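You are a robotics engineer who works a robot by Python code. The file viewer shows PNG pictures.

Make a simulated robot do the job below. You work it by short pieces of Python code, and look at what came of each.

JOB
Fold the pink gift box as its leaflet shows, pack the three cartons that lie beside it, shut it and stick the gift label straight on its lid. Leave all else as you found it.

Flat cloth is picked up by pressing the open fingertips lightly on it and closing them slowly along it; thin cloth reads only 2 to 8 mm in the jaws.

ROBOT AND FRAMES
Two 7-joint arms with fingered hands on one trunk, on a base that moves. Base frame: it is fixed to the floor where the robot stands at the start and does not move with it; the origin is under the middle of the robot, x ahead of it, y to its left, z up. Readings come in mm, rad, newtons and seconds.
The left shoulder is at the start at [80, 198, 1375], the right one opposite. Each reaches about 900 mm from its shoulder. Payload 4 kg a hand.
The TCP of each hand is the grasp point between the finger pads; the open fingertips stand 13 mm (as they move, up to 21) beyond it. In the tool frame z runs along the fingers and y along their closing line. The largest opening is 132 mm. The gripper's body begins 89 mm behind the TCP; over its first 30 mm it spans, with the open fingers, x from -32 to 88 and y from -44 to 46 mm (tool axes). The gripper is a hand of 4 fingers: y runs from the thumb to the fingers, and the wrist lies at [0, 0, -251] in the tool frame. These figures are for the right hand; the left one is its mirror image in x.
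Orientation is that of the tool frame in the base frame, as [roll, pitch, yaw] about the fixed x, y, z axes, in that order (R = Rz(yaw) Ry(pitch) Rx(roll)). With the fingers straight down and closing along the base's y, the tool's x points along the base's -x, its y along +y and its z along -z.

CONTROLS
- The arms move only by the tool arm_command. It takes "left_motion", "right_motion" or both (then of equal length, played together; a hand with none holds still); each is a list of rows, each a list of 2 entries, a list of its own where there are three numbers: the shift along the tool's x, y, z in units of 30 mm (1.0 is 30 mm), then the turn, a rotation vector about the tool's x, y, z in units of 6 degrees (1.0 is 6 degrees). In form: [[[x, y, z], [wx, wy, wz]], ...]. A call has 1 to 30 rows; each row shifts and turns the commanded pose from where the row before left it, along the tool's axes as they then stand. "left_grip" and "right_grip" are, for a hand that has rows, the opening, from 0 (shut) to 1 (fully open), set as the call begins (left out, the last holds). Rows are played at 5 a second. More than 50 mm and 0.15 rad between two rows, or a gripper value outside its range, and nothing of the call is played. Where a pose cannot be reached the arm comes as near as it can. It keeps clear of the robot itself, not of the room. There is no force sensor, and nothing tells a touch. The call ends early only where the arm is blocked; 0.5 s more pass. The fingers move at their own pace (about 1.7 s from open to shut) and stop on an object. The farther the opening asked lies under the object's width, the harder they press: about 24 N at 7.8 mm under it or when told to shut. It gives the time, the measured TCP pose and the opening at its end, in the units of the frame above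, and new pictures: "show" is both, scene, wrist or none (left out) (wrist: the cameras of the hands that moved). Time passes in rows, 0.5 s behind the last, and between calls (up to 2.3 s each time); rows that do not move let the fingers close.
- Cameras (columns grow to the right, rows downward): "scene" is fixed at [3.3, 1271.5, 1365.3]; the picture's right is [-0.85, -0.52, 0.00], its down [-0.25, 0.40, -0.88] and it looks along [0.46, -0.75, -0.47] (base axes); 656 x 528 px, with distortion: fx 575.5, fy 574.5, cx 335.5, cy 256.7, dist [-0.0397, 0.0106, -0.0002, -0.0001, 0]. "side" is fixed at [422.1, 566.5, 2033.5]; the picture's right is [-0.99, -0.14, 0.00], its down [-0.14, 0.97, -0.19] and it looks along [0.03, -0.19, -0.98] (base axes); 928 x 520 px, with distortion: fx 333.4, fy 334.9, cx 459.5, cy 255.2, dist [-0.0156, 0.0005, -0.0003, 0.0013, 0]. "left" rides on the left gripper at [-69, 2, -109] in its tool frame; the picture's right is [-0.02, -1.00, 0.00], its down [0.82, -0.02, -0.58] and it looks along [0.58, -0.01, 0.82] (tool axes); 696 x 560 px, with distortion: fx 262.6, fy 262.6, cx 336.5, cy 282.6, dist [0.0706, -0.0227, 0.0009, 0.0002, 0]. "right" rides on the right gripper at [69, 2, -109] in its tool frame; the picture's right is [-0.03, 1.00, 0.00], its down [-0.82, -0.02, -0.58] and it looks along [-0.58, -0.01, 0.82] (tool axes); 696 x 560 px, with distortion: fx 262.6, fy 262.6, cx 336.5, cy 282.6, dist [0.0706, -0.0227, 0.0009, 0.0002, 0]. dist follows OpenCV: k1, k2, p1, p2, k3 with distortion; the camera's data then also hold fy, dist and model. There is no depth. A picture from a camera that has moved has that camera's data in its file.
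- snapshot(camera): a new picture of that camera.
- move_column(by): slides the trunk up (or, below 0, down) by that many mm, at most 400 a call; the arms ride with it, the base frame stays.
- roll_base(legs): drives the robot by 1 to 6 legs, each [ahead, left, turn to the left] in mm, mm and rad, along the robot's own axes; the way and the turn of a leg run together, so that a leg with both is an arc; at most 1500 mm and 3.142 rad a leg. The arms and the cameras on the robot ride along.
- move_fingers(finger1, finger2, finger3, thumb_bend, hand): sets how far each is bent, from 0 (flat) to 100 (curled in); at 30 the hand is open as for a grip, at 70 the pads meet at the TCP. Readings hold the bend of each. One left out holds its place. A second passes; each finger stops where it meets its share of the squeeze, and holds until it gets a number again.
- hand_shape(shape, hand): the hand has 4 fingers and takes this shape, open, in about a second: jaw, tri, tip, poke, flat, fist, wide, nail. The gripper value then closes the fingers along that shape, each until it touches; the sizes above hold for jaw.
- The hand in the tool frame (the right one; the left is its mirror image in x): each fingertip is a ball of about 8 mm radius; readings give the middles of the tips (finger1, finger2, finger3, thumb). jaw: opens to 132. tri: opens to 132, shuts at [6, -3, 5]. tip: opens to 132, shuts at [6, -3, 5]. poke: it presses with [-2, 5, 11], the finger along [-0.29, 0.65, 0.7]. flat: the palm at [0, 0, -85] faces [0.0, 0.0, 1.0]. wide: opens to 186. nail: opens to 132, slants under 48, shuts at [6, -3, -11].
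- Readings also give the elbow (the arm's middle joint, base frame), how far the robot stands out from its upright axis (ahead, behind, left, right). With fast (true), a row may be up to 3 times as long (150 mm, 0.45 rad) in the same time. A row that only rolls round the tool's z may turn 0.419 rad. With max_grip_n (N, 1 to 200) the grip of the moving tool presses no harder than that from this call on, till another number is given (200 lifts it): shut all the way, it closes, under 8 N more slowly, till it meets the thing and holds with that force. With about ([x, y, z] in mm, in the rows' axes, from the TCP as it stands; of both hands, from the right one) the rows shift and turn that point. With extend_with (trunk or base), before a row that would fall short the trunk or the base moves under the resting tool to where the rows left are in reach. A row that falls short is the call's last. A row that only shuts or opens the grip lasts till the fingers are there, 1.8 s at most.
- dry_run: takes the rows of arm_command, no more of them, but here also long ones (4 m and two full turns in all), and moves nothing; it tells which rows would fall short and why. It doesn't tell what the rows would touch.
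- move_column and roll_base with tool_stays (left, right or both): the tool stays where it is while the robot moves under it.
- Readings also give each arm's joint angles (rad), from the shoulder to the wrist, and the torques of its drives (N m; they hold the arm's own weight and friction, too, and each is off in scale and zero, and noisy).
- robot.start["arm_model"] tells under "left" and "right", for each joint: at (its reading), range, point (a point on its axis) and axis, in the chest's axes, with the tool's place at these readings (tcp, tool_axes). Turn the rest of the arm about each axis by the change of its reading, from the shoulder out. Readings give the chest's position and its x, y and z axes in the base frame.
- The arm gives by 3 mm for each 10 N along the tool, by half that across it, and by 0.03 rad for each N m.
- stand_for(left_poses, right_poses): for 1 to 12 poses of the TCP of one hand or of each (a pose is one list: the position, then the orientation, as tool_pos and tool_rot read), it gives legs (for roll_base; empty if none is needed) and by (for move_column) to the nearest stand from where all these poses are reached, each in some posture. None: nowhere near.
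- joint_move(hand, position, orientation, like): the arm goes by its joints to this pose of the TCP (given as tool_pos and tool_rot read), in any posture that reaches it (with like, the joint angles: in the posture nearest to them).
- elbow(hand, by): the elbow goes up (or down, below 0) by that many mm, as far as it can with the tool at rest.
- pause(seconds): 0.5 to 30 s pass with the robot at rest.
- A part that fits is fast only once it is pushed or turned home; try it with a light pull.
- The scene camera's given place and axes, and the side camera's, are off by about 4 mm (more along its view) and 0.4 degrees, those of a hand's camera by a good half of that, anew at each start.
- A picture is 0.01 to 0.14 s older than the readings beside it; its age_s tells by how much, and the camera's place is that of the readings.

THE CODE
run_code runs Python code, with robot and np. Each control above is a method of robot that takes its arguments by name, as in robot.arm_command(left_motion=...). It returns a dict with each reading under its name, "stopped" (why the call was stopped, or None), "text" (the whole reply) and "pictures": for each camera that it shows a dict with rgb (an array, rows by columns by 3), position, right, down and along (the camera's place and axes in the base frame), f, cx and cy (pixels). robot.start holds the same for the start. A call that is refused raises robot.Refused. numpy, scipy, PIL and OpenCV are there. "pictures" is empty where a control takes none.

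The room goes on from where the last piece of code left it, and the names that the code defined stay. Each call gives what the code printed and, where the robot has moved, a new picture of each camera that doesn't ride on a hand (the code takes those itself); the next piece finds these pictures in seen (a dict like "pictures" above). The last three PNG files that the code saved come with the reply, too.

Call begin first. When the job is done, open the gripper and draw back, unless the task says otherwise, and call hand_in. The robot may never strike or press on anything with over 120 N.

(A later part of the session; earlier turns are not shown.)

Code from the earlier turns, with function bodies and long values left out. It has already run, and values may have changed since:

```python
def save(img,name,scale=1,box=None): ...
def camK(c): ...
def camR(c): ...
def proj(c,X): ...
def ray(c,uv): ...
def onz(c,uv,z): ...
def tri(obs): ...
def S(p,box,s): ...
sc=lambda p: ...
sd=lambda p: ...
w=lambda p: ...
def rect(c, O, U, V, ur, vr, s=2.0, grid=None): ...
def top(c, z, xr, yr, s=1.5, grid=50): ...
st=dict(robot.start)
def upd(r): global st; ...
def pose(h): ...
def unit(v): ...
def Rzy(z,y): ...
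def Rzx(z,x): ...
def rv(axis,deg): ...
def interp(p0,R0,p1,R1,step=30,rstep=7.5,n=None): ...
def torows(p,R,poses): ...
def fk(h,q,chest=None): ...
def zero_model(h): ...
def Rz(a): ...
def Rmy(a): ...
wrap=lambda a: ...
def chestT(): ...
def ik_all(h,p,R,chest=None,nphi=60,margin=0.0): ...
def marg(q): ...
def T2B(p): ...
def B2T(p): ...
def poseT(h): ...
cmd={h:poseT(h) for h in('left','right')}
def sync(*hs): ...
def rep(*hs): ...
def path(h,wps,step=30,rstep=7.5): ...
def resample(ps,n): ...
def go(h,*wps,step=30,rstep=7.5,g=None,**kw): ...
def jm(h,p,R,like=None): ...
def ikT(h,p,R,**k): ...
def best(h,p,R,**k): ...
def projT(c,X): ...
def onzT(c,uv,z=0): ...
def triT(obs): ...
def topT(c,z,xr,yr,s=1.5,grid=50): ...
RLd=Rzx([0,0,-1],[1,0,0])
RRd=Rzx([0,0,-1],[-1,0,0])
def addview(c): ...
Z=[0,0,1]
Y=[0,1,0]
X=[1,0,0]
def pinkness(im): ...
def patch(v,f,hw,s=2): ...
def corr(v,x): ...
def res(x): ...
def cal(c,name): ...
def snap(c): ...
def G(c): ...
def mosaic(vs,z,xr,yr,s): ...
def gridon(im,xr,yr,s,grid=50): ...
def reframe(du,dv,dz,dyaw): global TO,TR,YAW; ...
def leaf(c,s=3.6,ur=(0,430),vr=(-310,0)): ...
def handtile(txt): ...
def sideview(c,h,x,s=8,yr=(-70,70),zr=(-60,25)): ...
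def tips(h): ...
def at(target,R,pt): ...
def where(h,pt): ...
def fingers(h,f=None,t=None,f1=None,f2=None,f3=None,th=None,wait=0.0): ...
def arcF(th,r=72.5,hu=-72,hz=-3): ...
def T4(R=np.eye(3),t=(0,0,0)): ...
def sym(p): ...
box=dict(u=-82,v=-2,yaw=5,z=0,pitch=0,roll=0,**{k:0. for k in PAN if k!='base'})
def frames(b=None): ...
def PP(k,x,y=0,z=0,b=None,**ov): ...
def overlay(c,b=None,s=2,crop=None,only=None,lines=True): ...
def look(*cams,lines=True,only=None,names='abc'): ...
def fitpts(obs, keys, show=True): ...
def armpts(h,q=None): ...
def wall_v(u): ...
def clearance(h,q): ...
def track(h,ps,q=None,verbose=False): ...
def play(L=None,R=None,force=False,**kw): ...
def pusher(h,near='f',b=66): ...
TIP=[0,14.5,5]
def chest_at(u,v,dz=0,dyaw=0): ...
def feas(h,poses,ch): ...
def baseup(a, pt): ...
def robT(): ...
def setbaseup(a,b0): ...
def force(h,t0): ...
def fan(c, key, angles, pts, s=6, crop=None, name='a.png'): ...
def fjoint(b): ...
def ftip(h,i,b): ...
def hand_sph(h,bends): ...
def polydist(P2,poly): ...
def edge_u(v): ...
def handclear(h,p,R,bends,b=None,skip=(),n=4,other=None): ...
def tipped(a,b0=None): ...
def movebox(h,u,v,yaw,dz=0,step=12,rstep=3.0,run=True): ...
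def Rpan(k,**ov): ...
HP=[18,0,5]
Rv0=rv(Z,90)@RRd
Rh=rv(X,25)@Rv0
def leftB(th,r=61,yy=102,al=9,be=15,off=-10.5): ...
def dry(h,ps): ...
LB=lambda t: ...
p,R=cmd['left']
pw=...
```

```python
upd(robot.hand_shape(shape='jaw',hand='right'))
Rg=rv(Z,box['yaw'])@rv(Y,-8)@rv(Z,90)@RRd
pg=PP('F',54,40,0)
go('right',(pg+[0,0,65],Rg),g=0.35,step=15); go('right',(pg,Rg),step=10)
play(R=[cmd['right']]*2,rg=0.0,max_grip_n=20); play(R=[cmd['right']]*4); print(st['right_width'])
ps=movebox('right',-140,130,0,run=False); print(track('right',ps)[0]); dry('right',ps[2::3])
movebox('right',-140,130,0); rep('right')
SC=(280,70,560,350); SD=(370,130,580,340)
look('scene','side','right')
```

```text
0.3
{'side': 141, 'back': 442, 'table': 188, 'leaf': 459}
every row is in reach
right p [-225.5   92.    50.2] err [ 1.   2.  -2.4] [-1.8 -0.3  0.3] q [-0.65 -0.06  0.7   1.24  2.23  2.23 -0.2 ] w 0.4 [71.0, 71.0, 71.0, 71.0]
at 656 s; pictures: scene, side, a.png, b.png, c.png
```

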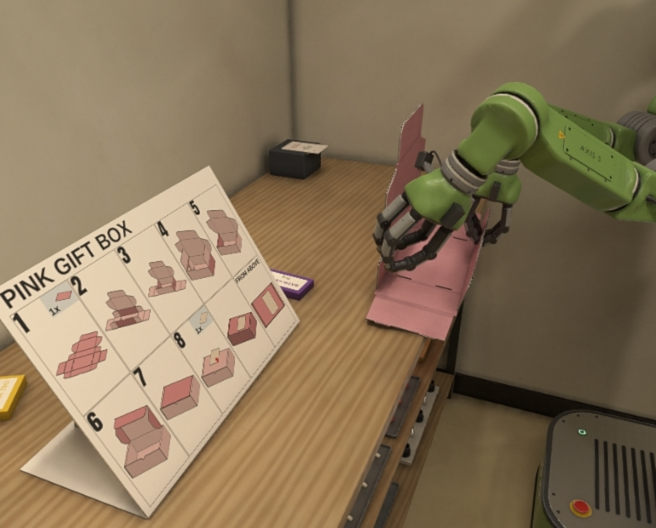

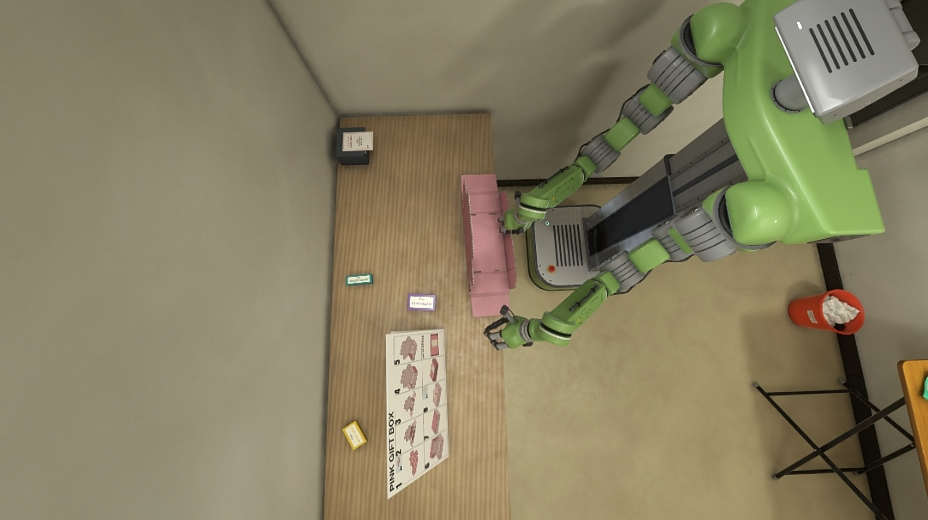

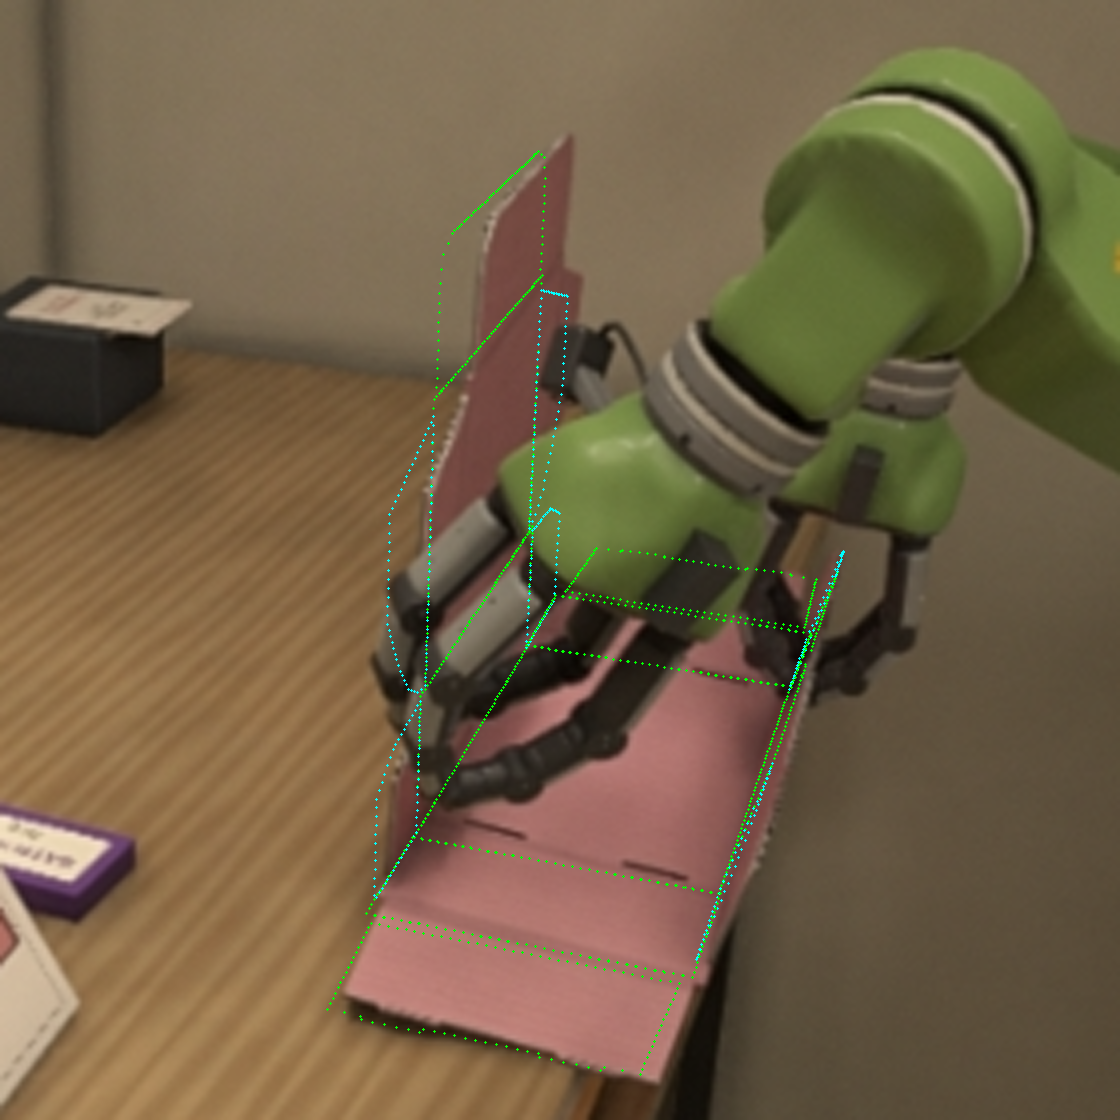

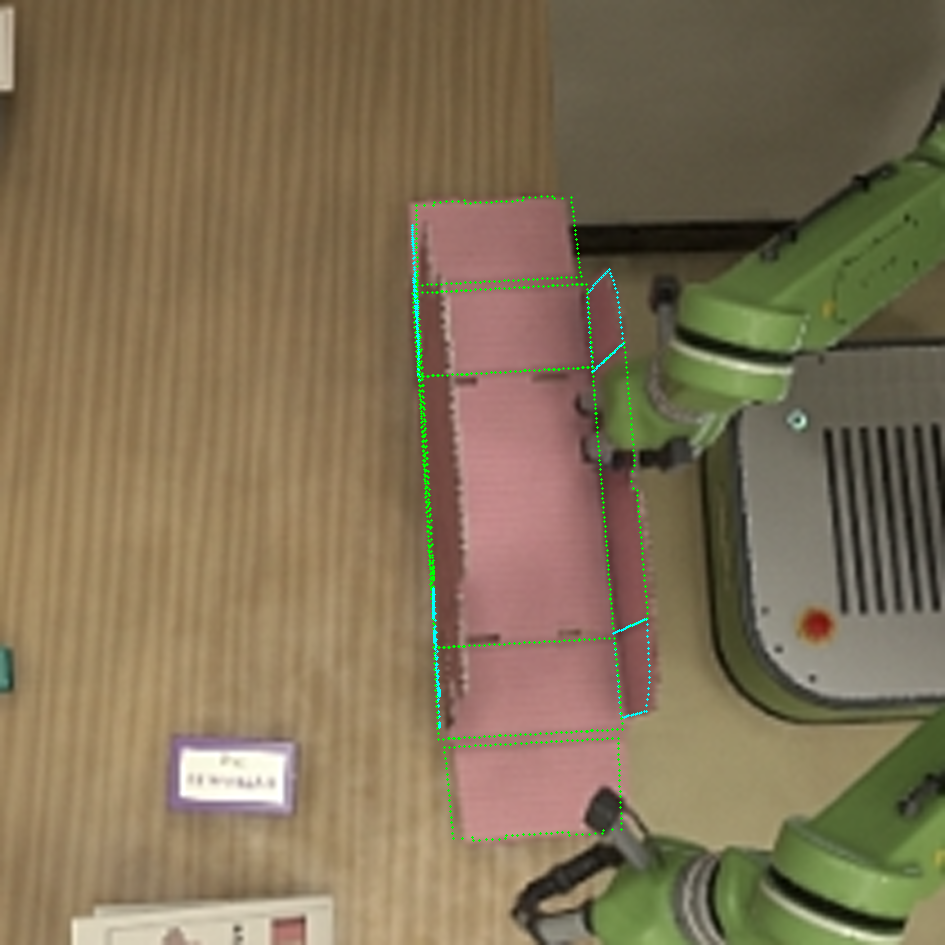

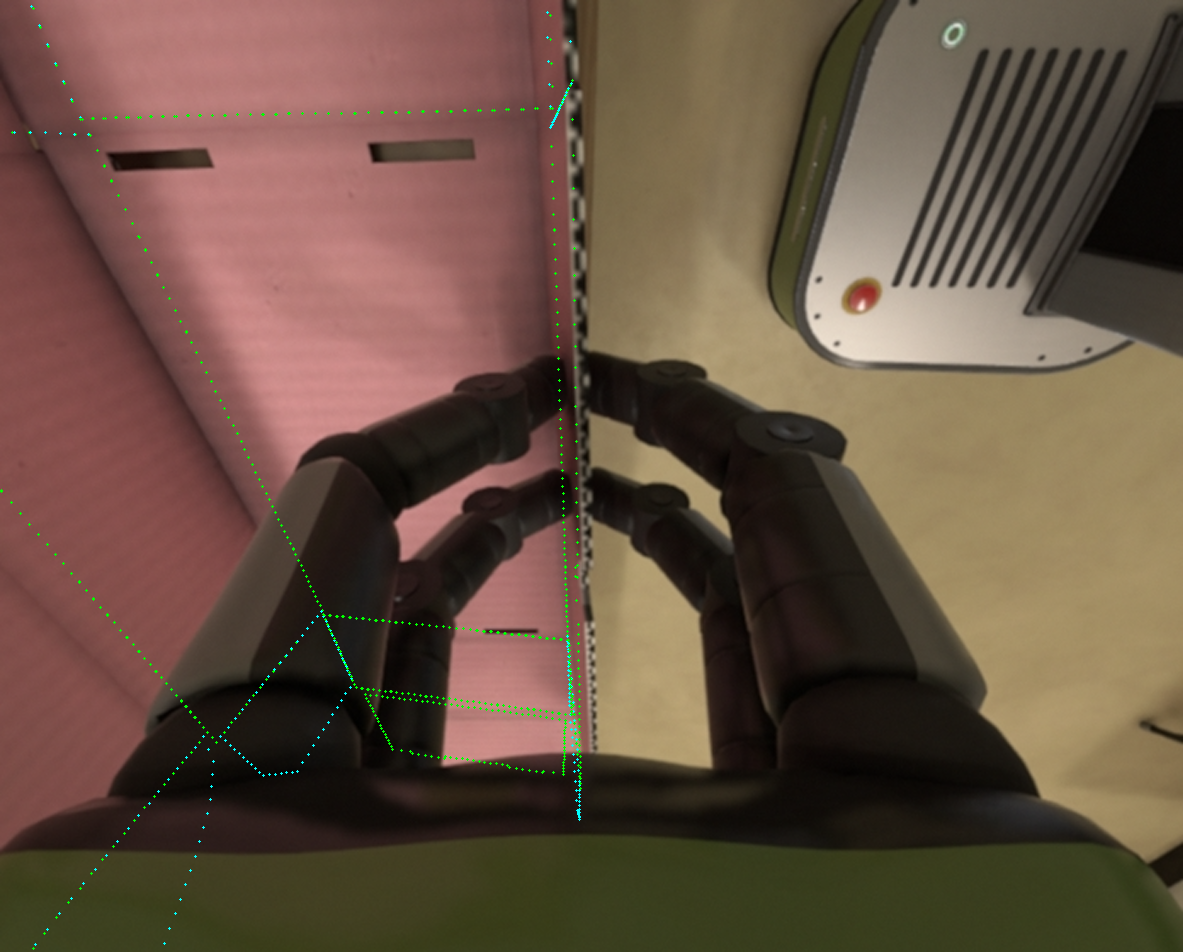

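```python
sync('right')
go('right',(cmd['right'][0]+[3,0,4],rv(Z,0)@rv(Y,-8)@rv(Z,90)@RRd),step=2)
play(R=[cmd['right']]*4,rg=0.3,max_grip_n=200); go('right',(cmd['right'][0]+[-10,0,75],None),step=12); 
go('right',([-230,0,150],None)); sync()
upd(robot.roll_base(legs=[[20,85,0.016]])); sync(); print(robT())
look('scene','side')
```

```text
(array([-662.4,  132.1]), np.float64(0.2), -52.799999999999955)
at 664 s; pictures: scene, side, a.png, b.png
```

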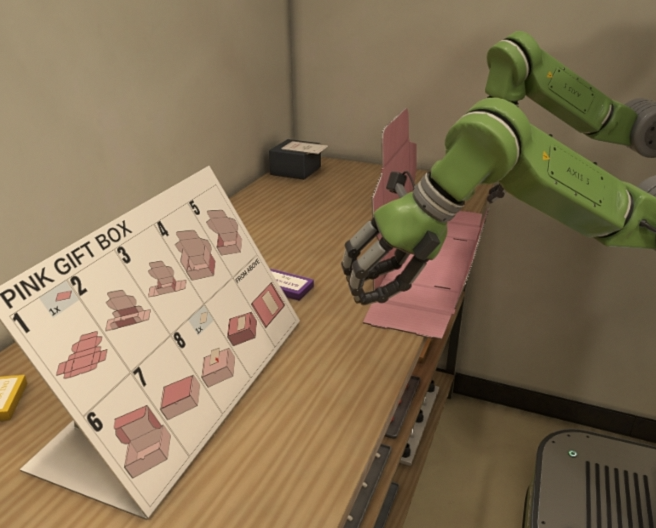

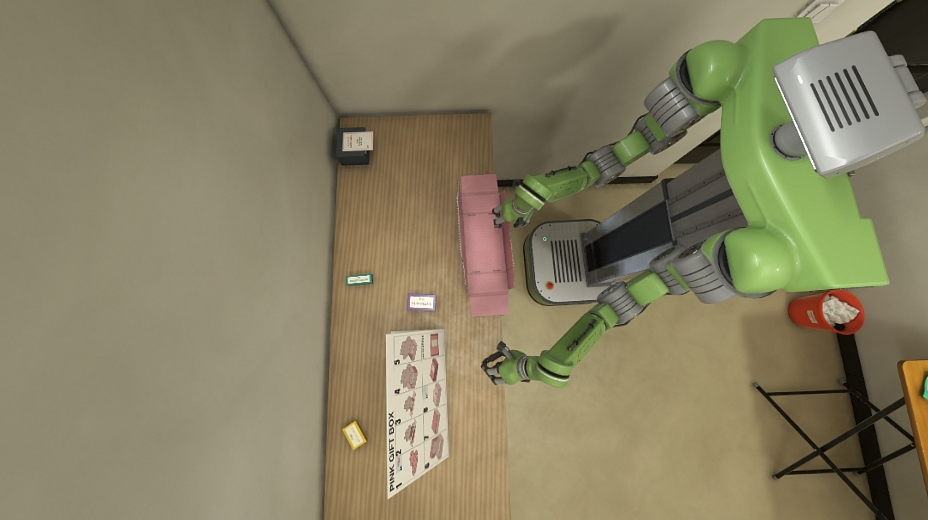

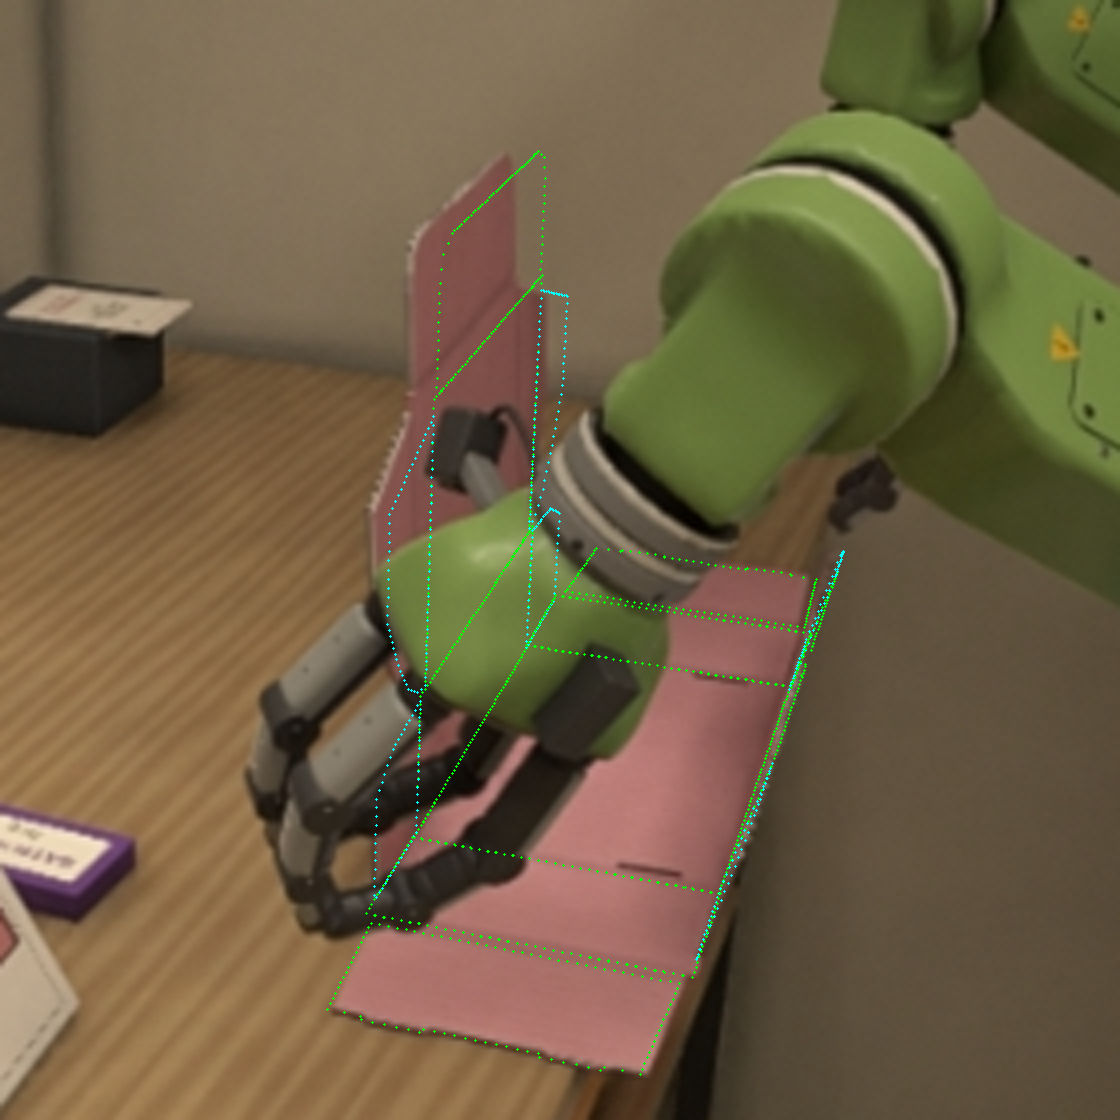

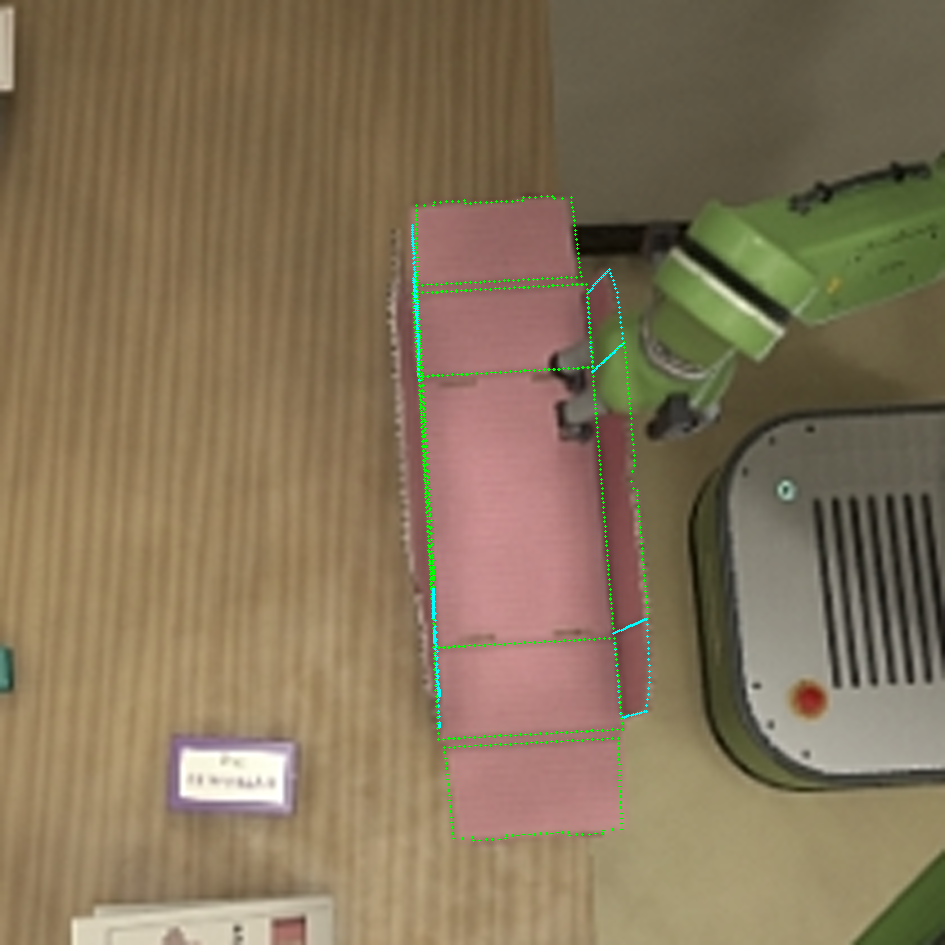

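```python
go('left',([-200,540,200],rv(Z,20)@RLd@rv(Z,-90)),step=25)
ims=[]
for k in range(3):
    c=snap('scene'); print(st['time_s'])
    a=fan(c,'B',range(78,93,2),[('tuck',52,100),('lid',145,104),('dL',67,-115),('eBL',70,-56)],s=6,crop=(360,100,430,300),name=None)
    b=fan(c,'F',range(70,93,5),[('F',75,-112.5),('eFL',70,56),('eFL',45,69)],s=6,crop=(450,150,490,350),name=None)
    ims+=[a,b]
    if k<2: upd(robot.pause(seconds=22)); upd(robot.pause(seconds=23))
save(np.hstack(ims),'a.png')
```

```text
666.6
711.6
756.6
at 757 s; pictures: scene, side, a.png
```

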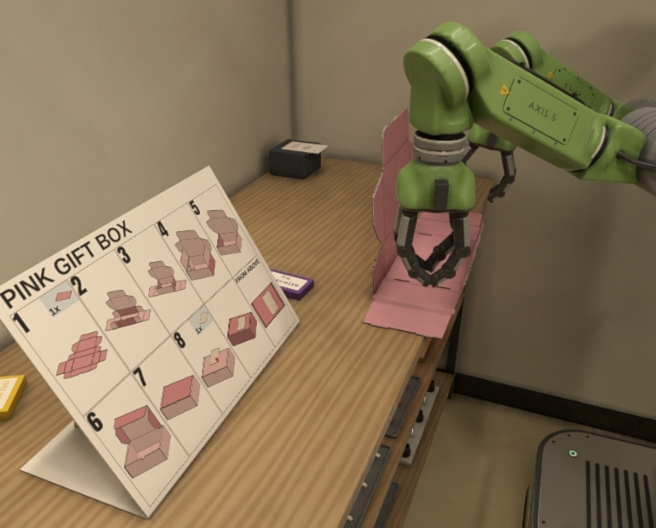

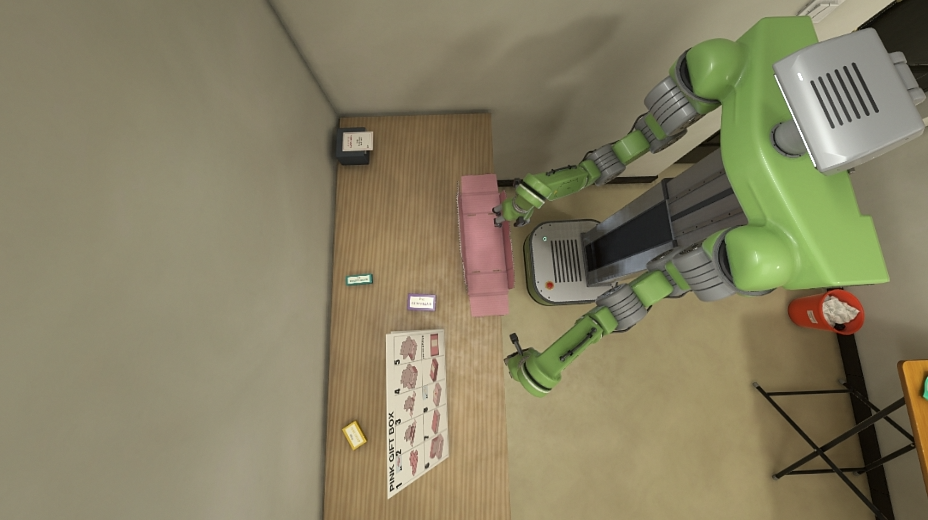

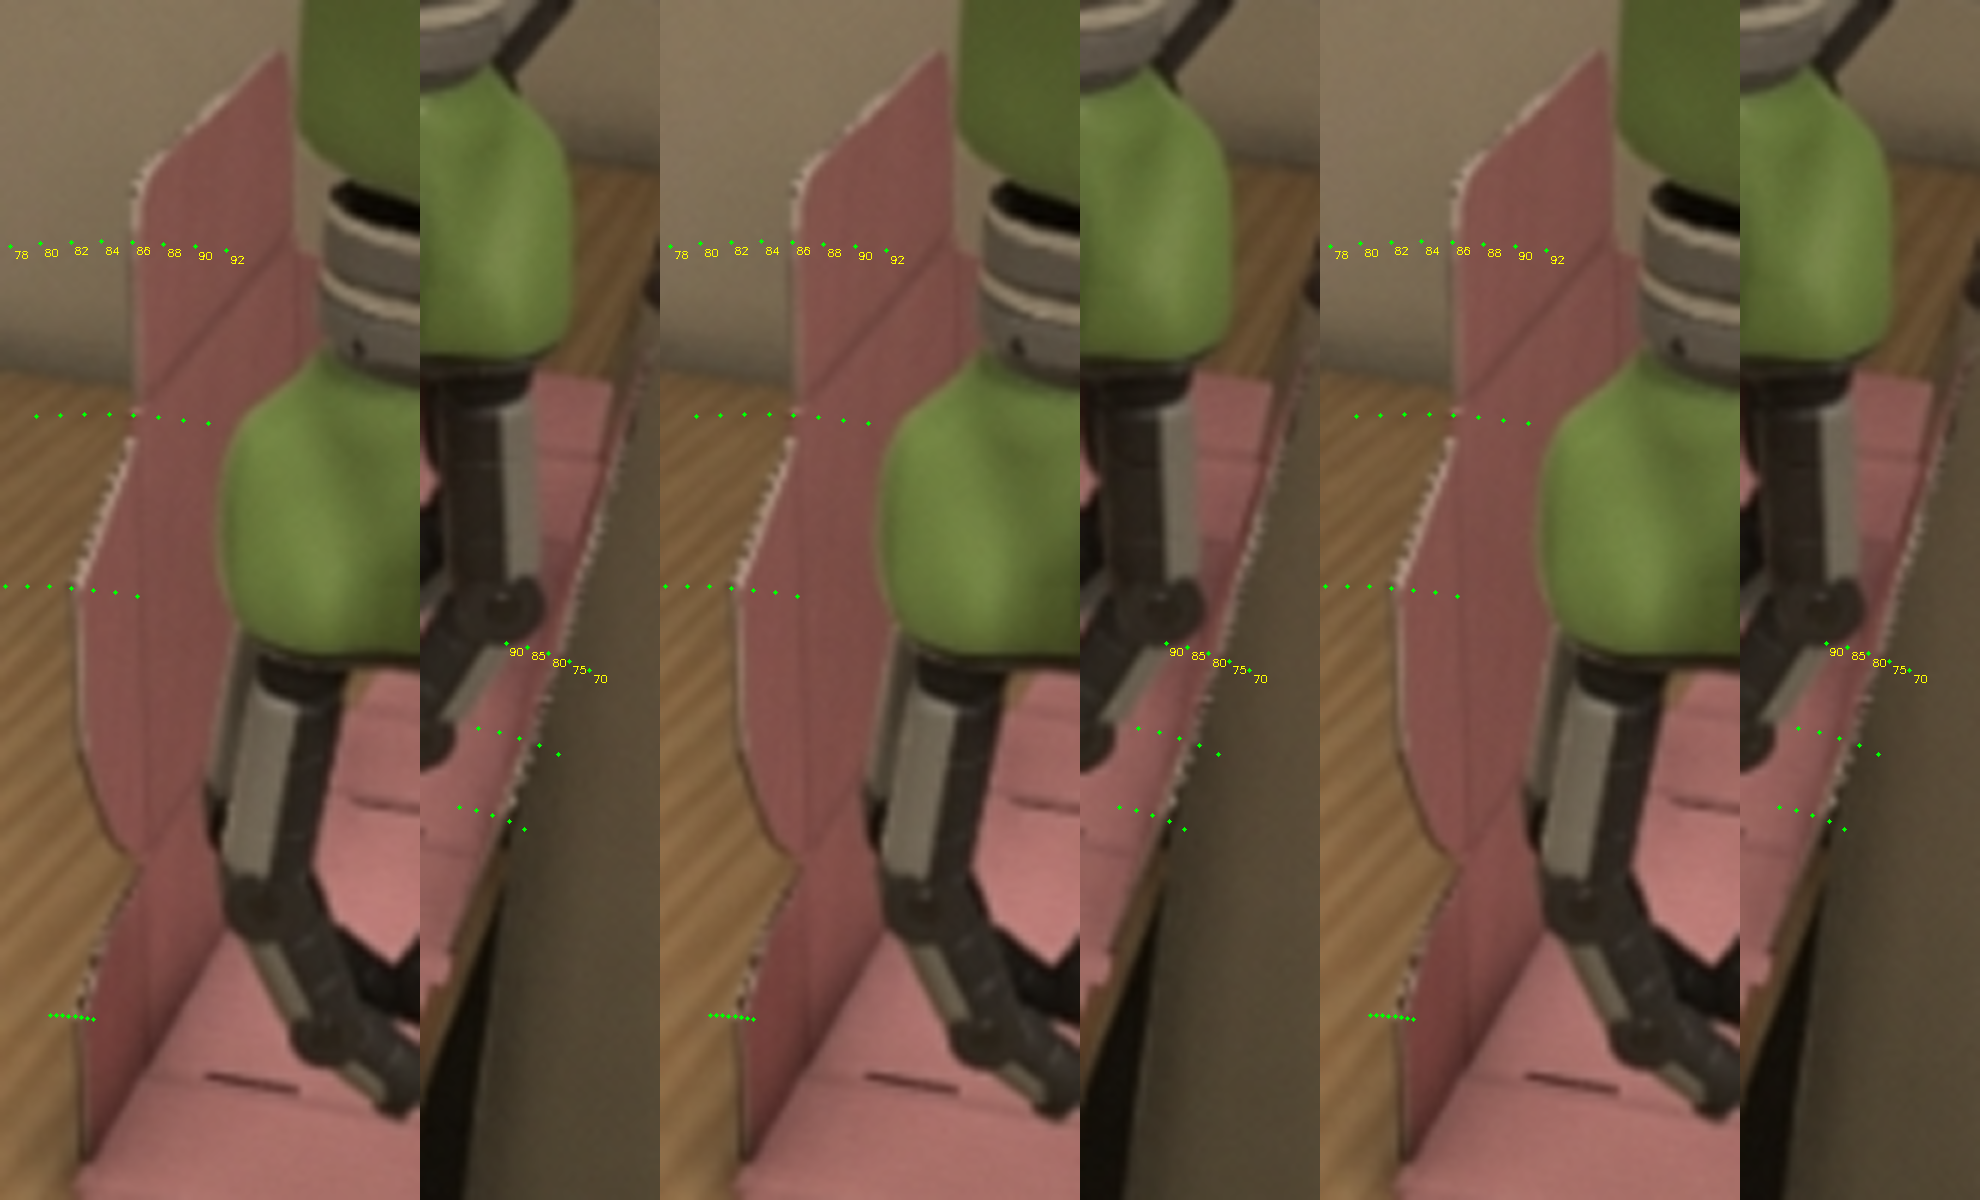

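```python
box.update(u=-140,v=129,yaw=0,B=86.5,F=78)
def Rbox(): return rv(Z,box['yaw'])
def holdbase(h,bu,bv,R,bend=33,press=10,above=110):
    # vertical hand, four tips on the base
    p=PP('base',bu,bv,0); go(h,(p+[0,0,above],R),step=25); fingers(h,bend,bend,wait=0.8); sync(h)
    go(h,(p+[0,0,20],R),step=15); go(h,(p+[0,0,13.5-press],R),step=3); rep(h)
def letgo(h,up=110):
    p,R=cmd[h]; go(h,(p+[0,0,16],R),step=4); sync(h); go(h,(p+[0,0,up],R),step=15)
print(handclear('left',PP('base',5,33,13),Rbox()@RLd,[35]*4,dict(box,F=117),skip=('base','table')))
go('left',([-200,400,190],rv(Z,45)@RLd),([-160,170,150],RLd))
holdbase('left',5,33,Rbox()@RLd,35)
pusher('right'); sync('right')
Rp=Rbox()@rv(Y,-42)@rv(Z,90)@RRd; vv=75
print(handclear('right',*at(PP('F',61,vv,-10.5,F=117),Rp,TIP),[66,66,100,100],dict(box,F=117),other=(*poseT('left'),[35]*4)))
go('right',at(PP('F',90,vv,-50),Rp,TIP),at(PP('F',61,vv,-20),Rp,TIP),step=15)
go('right',*[at(PP('F',61,vv,-10.5,F=a),Rp,TIP) for a in np.arange(76,117.1,2.25)]); rep()
box['F']=115; look('left','scene')
```

```text
[(11, 'oL', 'tip2'), (17, 'F', 'f3l0'), (24, 'tuck', 'wrist'), (25, 'eFL', 'f3l1')]
left p [-134.5  161.4   13.3] err [ 0.5 -0.6  9.8] [ 0.1 -0.4 -0.1] q [-0.36  0.12  0.73  0.82  0.68 -2.05 -0.53] w 116.8 [35.0, 35.0, 35.0, 35.0]
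[[17.9, 17.6, 6.0], [-18.2, 14.3, 5.3], [-17.9, 22.3, -44.1], [18.0, 28.0, -40.8]]
[(1, 'F', 'tip0'), (13, 'eFR', 'tip0'), (35, 'other:f0l1', 'tip1'), (51, 'base', 'f0l2')]
left p [-134.6  162.2   12.5] err [0.4 0.2 9. ] [ 0.1 -0.1  0.4] q [-0.36  0.13  0.73  0.81  0.69 -2.05 -0.52] w 115.2 [35.0, 35.0, 35.0, 35.0]
right p [-189.1   54.8   73.5] err [-0.   0.8  0.8] [-0.1  0.3 -0. ] q [-0.49 -0.51  0.49  1.88  2.38  1.45  0.09] w 31.8 [64.0, 65.0, 100.0, 100.0]
at 781 s; pictures: scene, side, a.png, b.png
```

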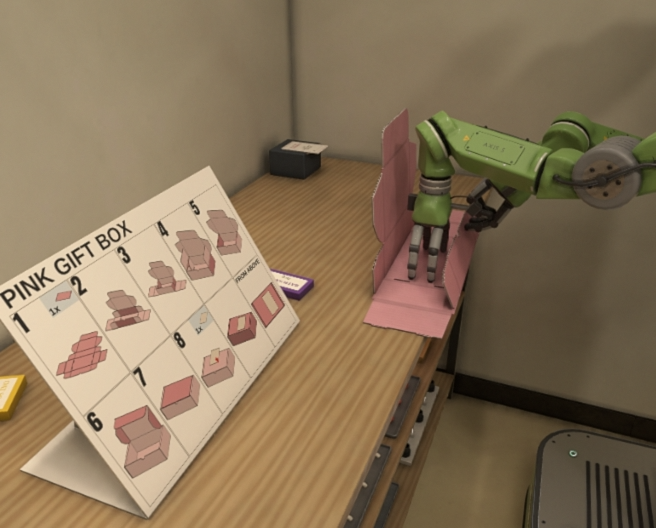

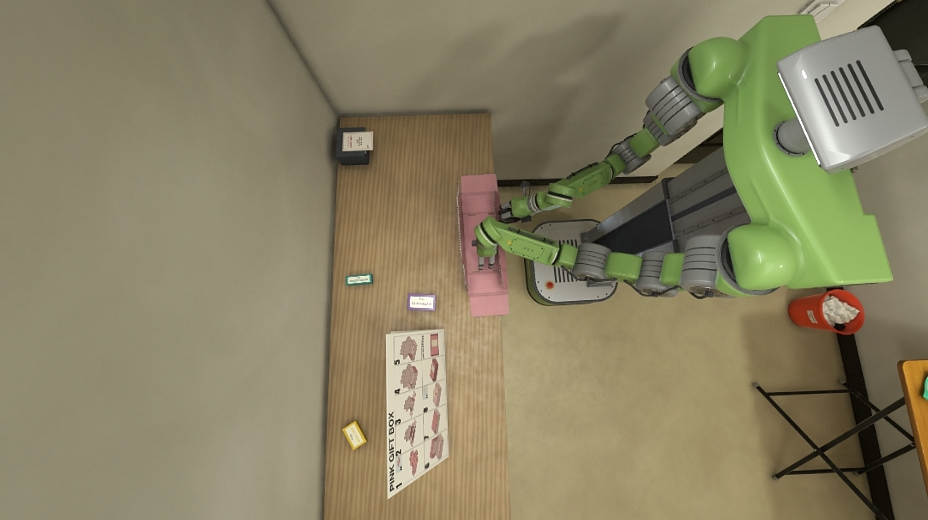

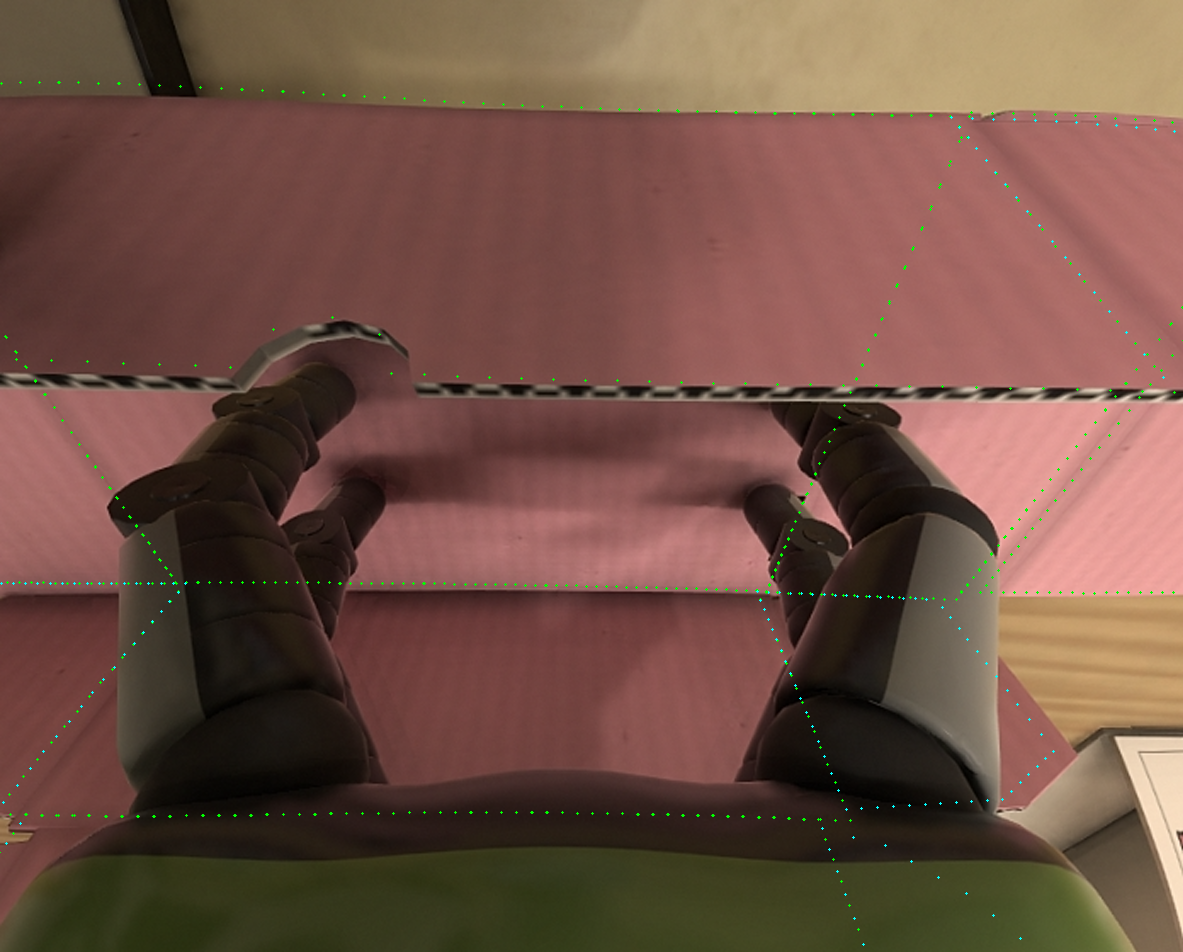

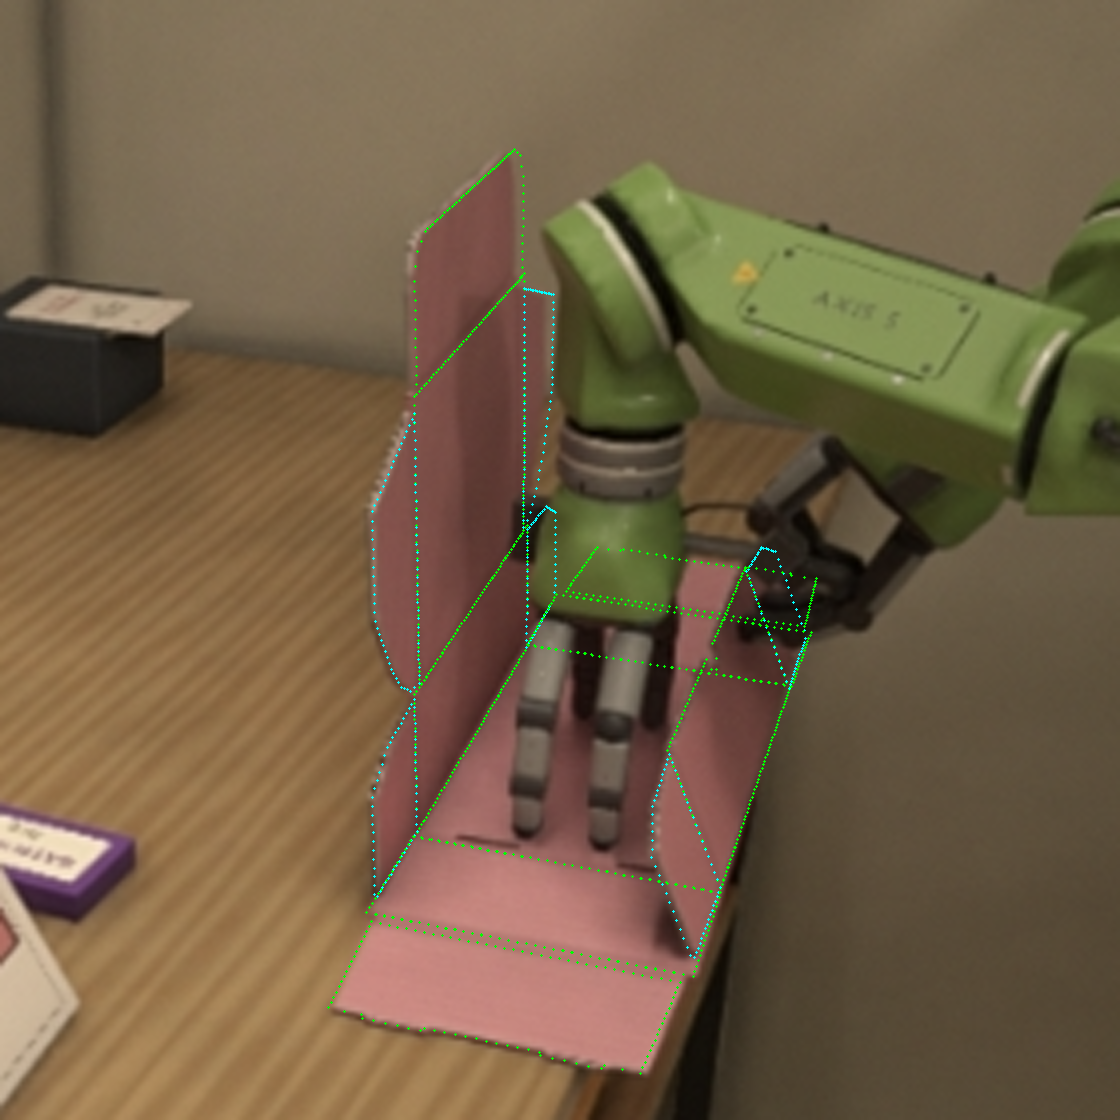

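```python
upd(robot.pause(seconds=30))
go('right',*[at(PP('F',61,vv,-10.5,F=a),Rp,TIP) for a in np.arange(114,70,-3)])
box.update(u=-138.7,v=130.5,yaw=0.5,F=90)
look('left','scene')
def earpose(h,k,th,az,tilt=58,x=57,zz=44,off=-10.5,camside=None):
    # shut jaw from the side; az: turn of the hand about z
    s=1 if k[2]=='L' else -1; front=k[1]=='F'
    sg=(-s if front else s)   # sense in which the ear swings, about +z
    M=Rpan(k,**{k:th}); ysign=np.sign(M[2,1])
    tgt=PP(k,x,zz*ysign,off,**{k:th})
    A=Rbox()@rv(Z,sg*az); t=np.radians(tilt)
    z=A@np.array([0,-s*np.sin(t),-np.cos(t)]); lead=A@np.array([1. if front else -1.,0,0])
    cs=camside if camside is not None else -1   # camera toward the robot
    m=1 if h=='right' else -1
    R=Rzx(z,A@np.array([cs*m,0,0.]))
    return at(tgt,R,[18*np.sign(R[:,0]@lead),0,5])
def earpath(h,k,ths,**kw): return [earpose(h,k,t,np.interp(t,[0,40,115],[8,12,38]),**kw) for t in ths]
for k in('eFR','eBR'):
    for th in(-10,0,30,60,90,115):
        p,R=earpath('right',k,[th])[0]
        print(k,th,p.round(),handclear('right',p,R,[70]*4,dict(box,**{k:max(th,0)}),skip=[(k,'tip')],other=(*poseT('left'),[35]*4),n=3),feas('right',[(p,R)],chestT()))
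```

```text
eFR -10 [-249.  -44.   47.] [(7, 'eFR', 'f2l2'), (26, 'oR', 'f2l1'), (27, 'iR', 'f2l1')] [(0.29, 98)]
eFR 0 [-239.  -47.   47.] [(-2, 'eFR', 'f2l2'), (23, 'iR', 'f2l1'), (23, 'oR', 'f2l2')] [(0.28, 98)]
eFR 30 [-209.  -45.   47.] [(-1, 'eFR', 'f1l2'), (22, 'iR', 'f2l1'), (22, 'sR', 'f2l1')] [(0.27, 98)]
eFR 60 [-183.  -30.   47.] [(-2, 'eFR', 'f1l2'), (22, 'oR', 'f2l1'), (22, 'sR', 'f3l1')] [(0.31, 98)]
eFR 90 [-168.   -5.   47.] [(-3, 'eFR', 'f1l2'), (22, 'oR', 'f3l1'), (24, 'iR', 'f3l1')] [(0.29, 98)]
eFR 115 [-167.   18.   47.] [(-3, 'eFR', 'f1l2'), (12, 'dR', 'brk'), (17, 'F', 'tip0')] [None]
eBR -10 [-23. -42.  45.] [(8, 'eBR', 'f3l2'), (22, 'dR', 'f0l1'), (23, 'table', 'f2l1')] [None]
eBR 0 [-32. -45.  46.] [(-1, 'eBR', 'f3l2'), (22, 'dR', 'f0l1'), (23, 'oR', 'f3l2')] [None]
eBR 30 [-63. -44.  48.] [(-2, 'eBR', 'f0l2'), (23, 'iR', 'f3l1'), (23, 'sR', 'f3l1')] [(0.6, 99)]
eBR 60 [-89. -29.  49.] [(-2, 'eBR', 'f0l2'), (20, 'dR', 'f1l1'), (25, 'iR', 'f2l1')] [(0.71, 101)]
eBR 90 [-104.   -5.   50.] [(-3, 'eBR', 'f0l2'), (22, 'dR', 'f1l1'), (25, 'oR', 'f3l1')] [(0.97, 102)]
eBR 115 [-105.   18.   50.] [(-3, 'eBR', 'f0l2'), (17, 'eFR', 'palm'), (18, 'B', 'tip1')] [(0.92, 102)]
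at 815 s; pictures: scene, side, a.png, b.png
```

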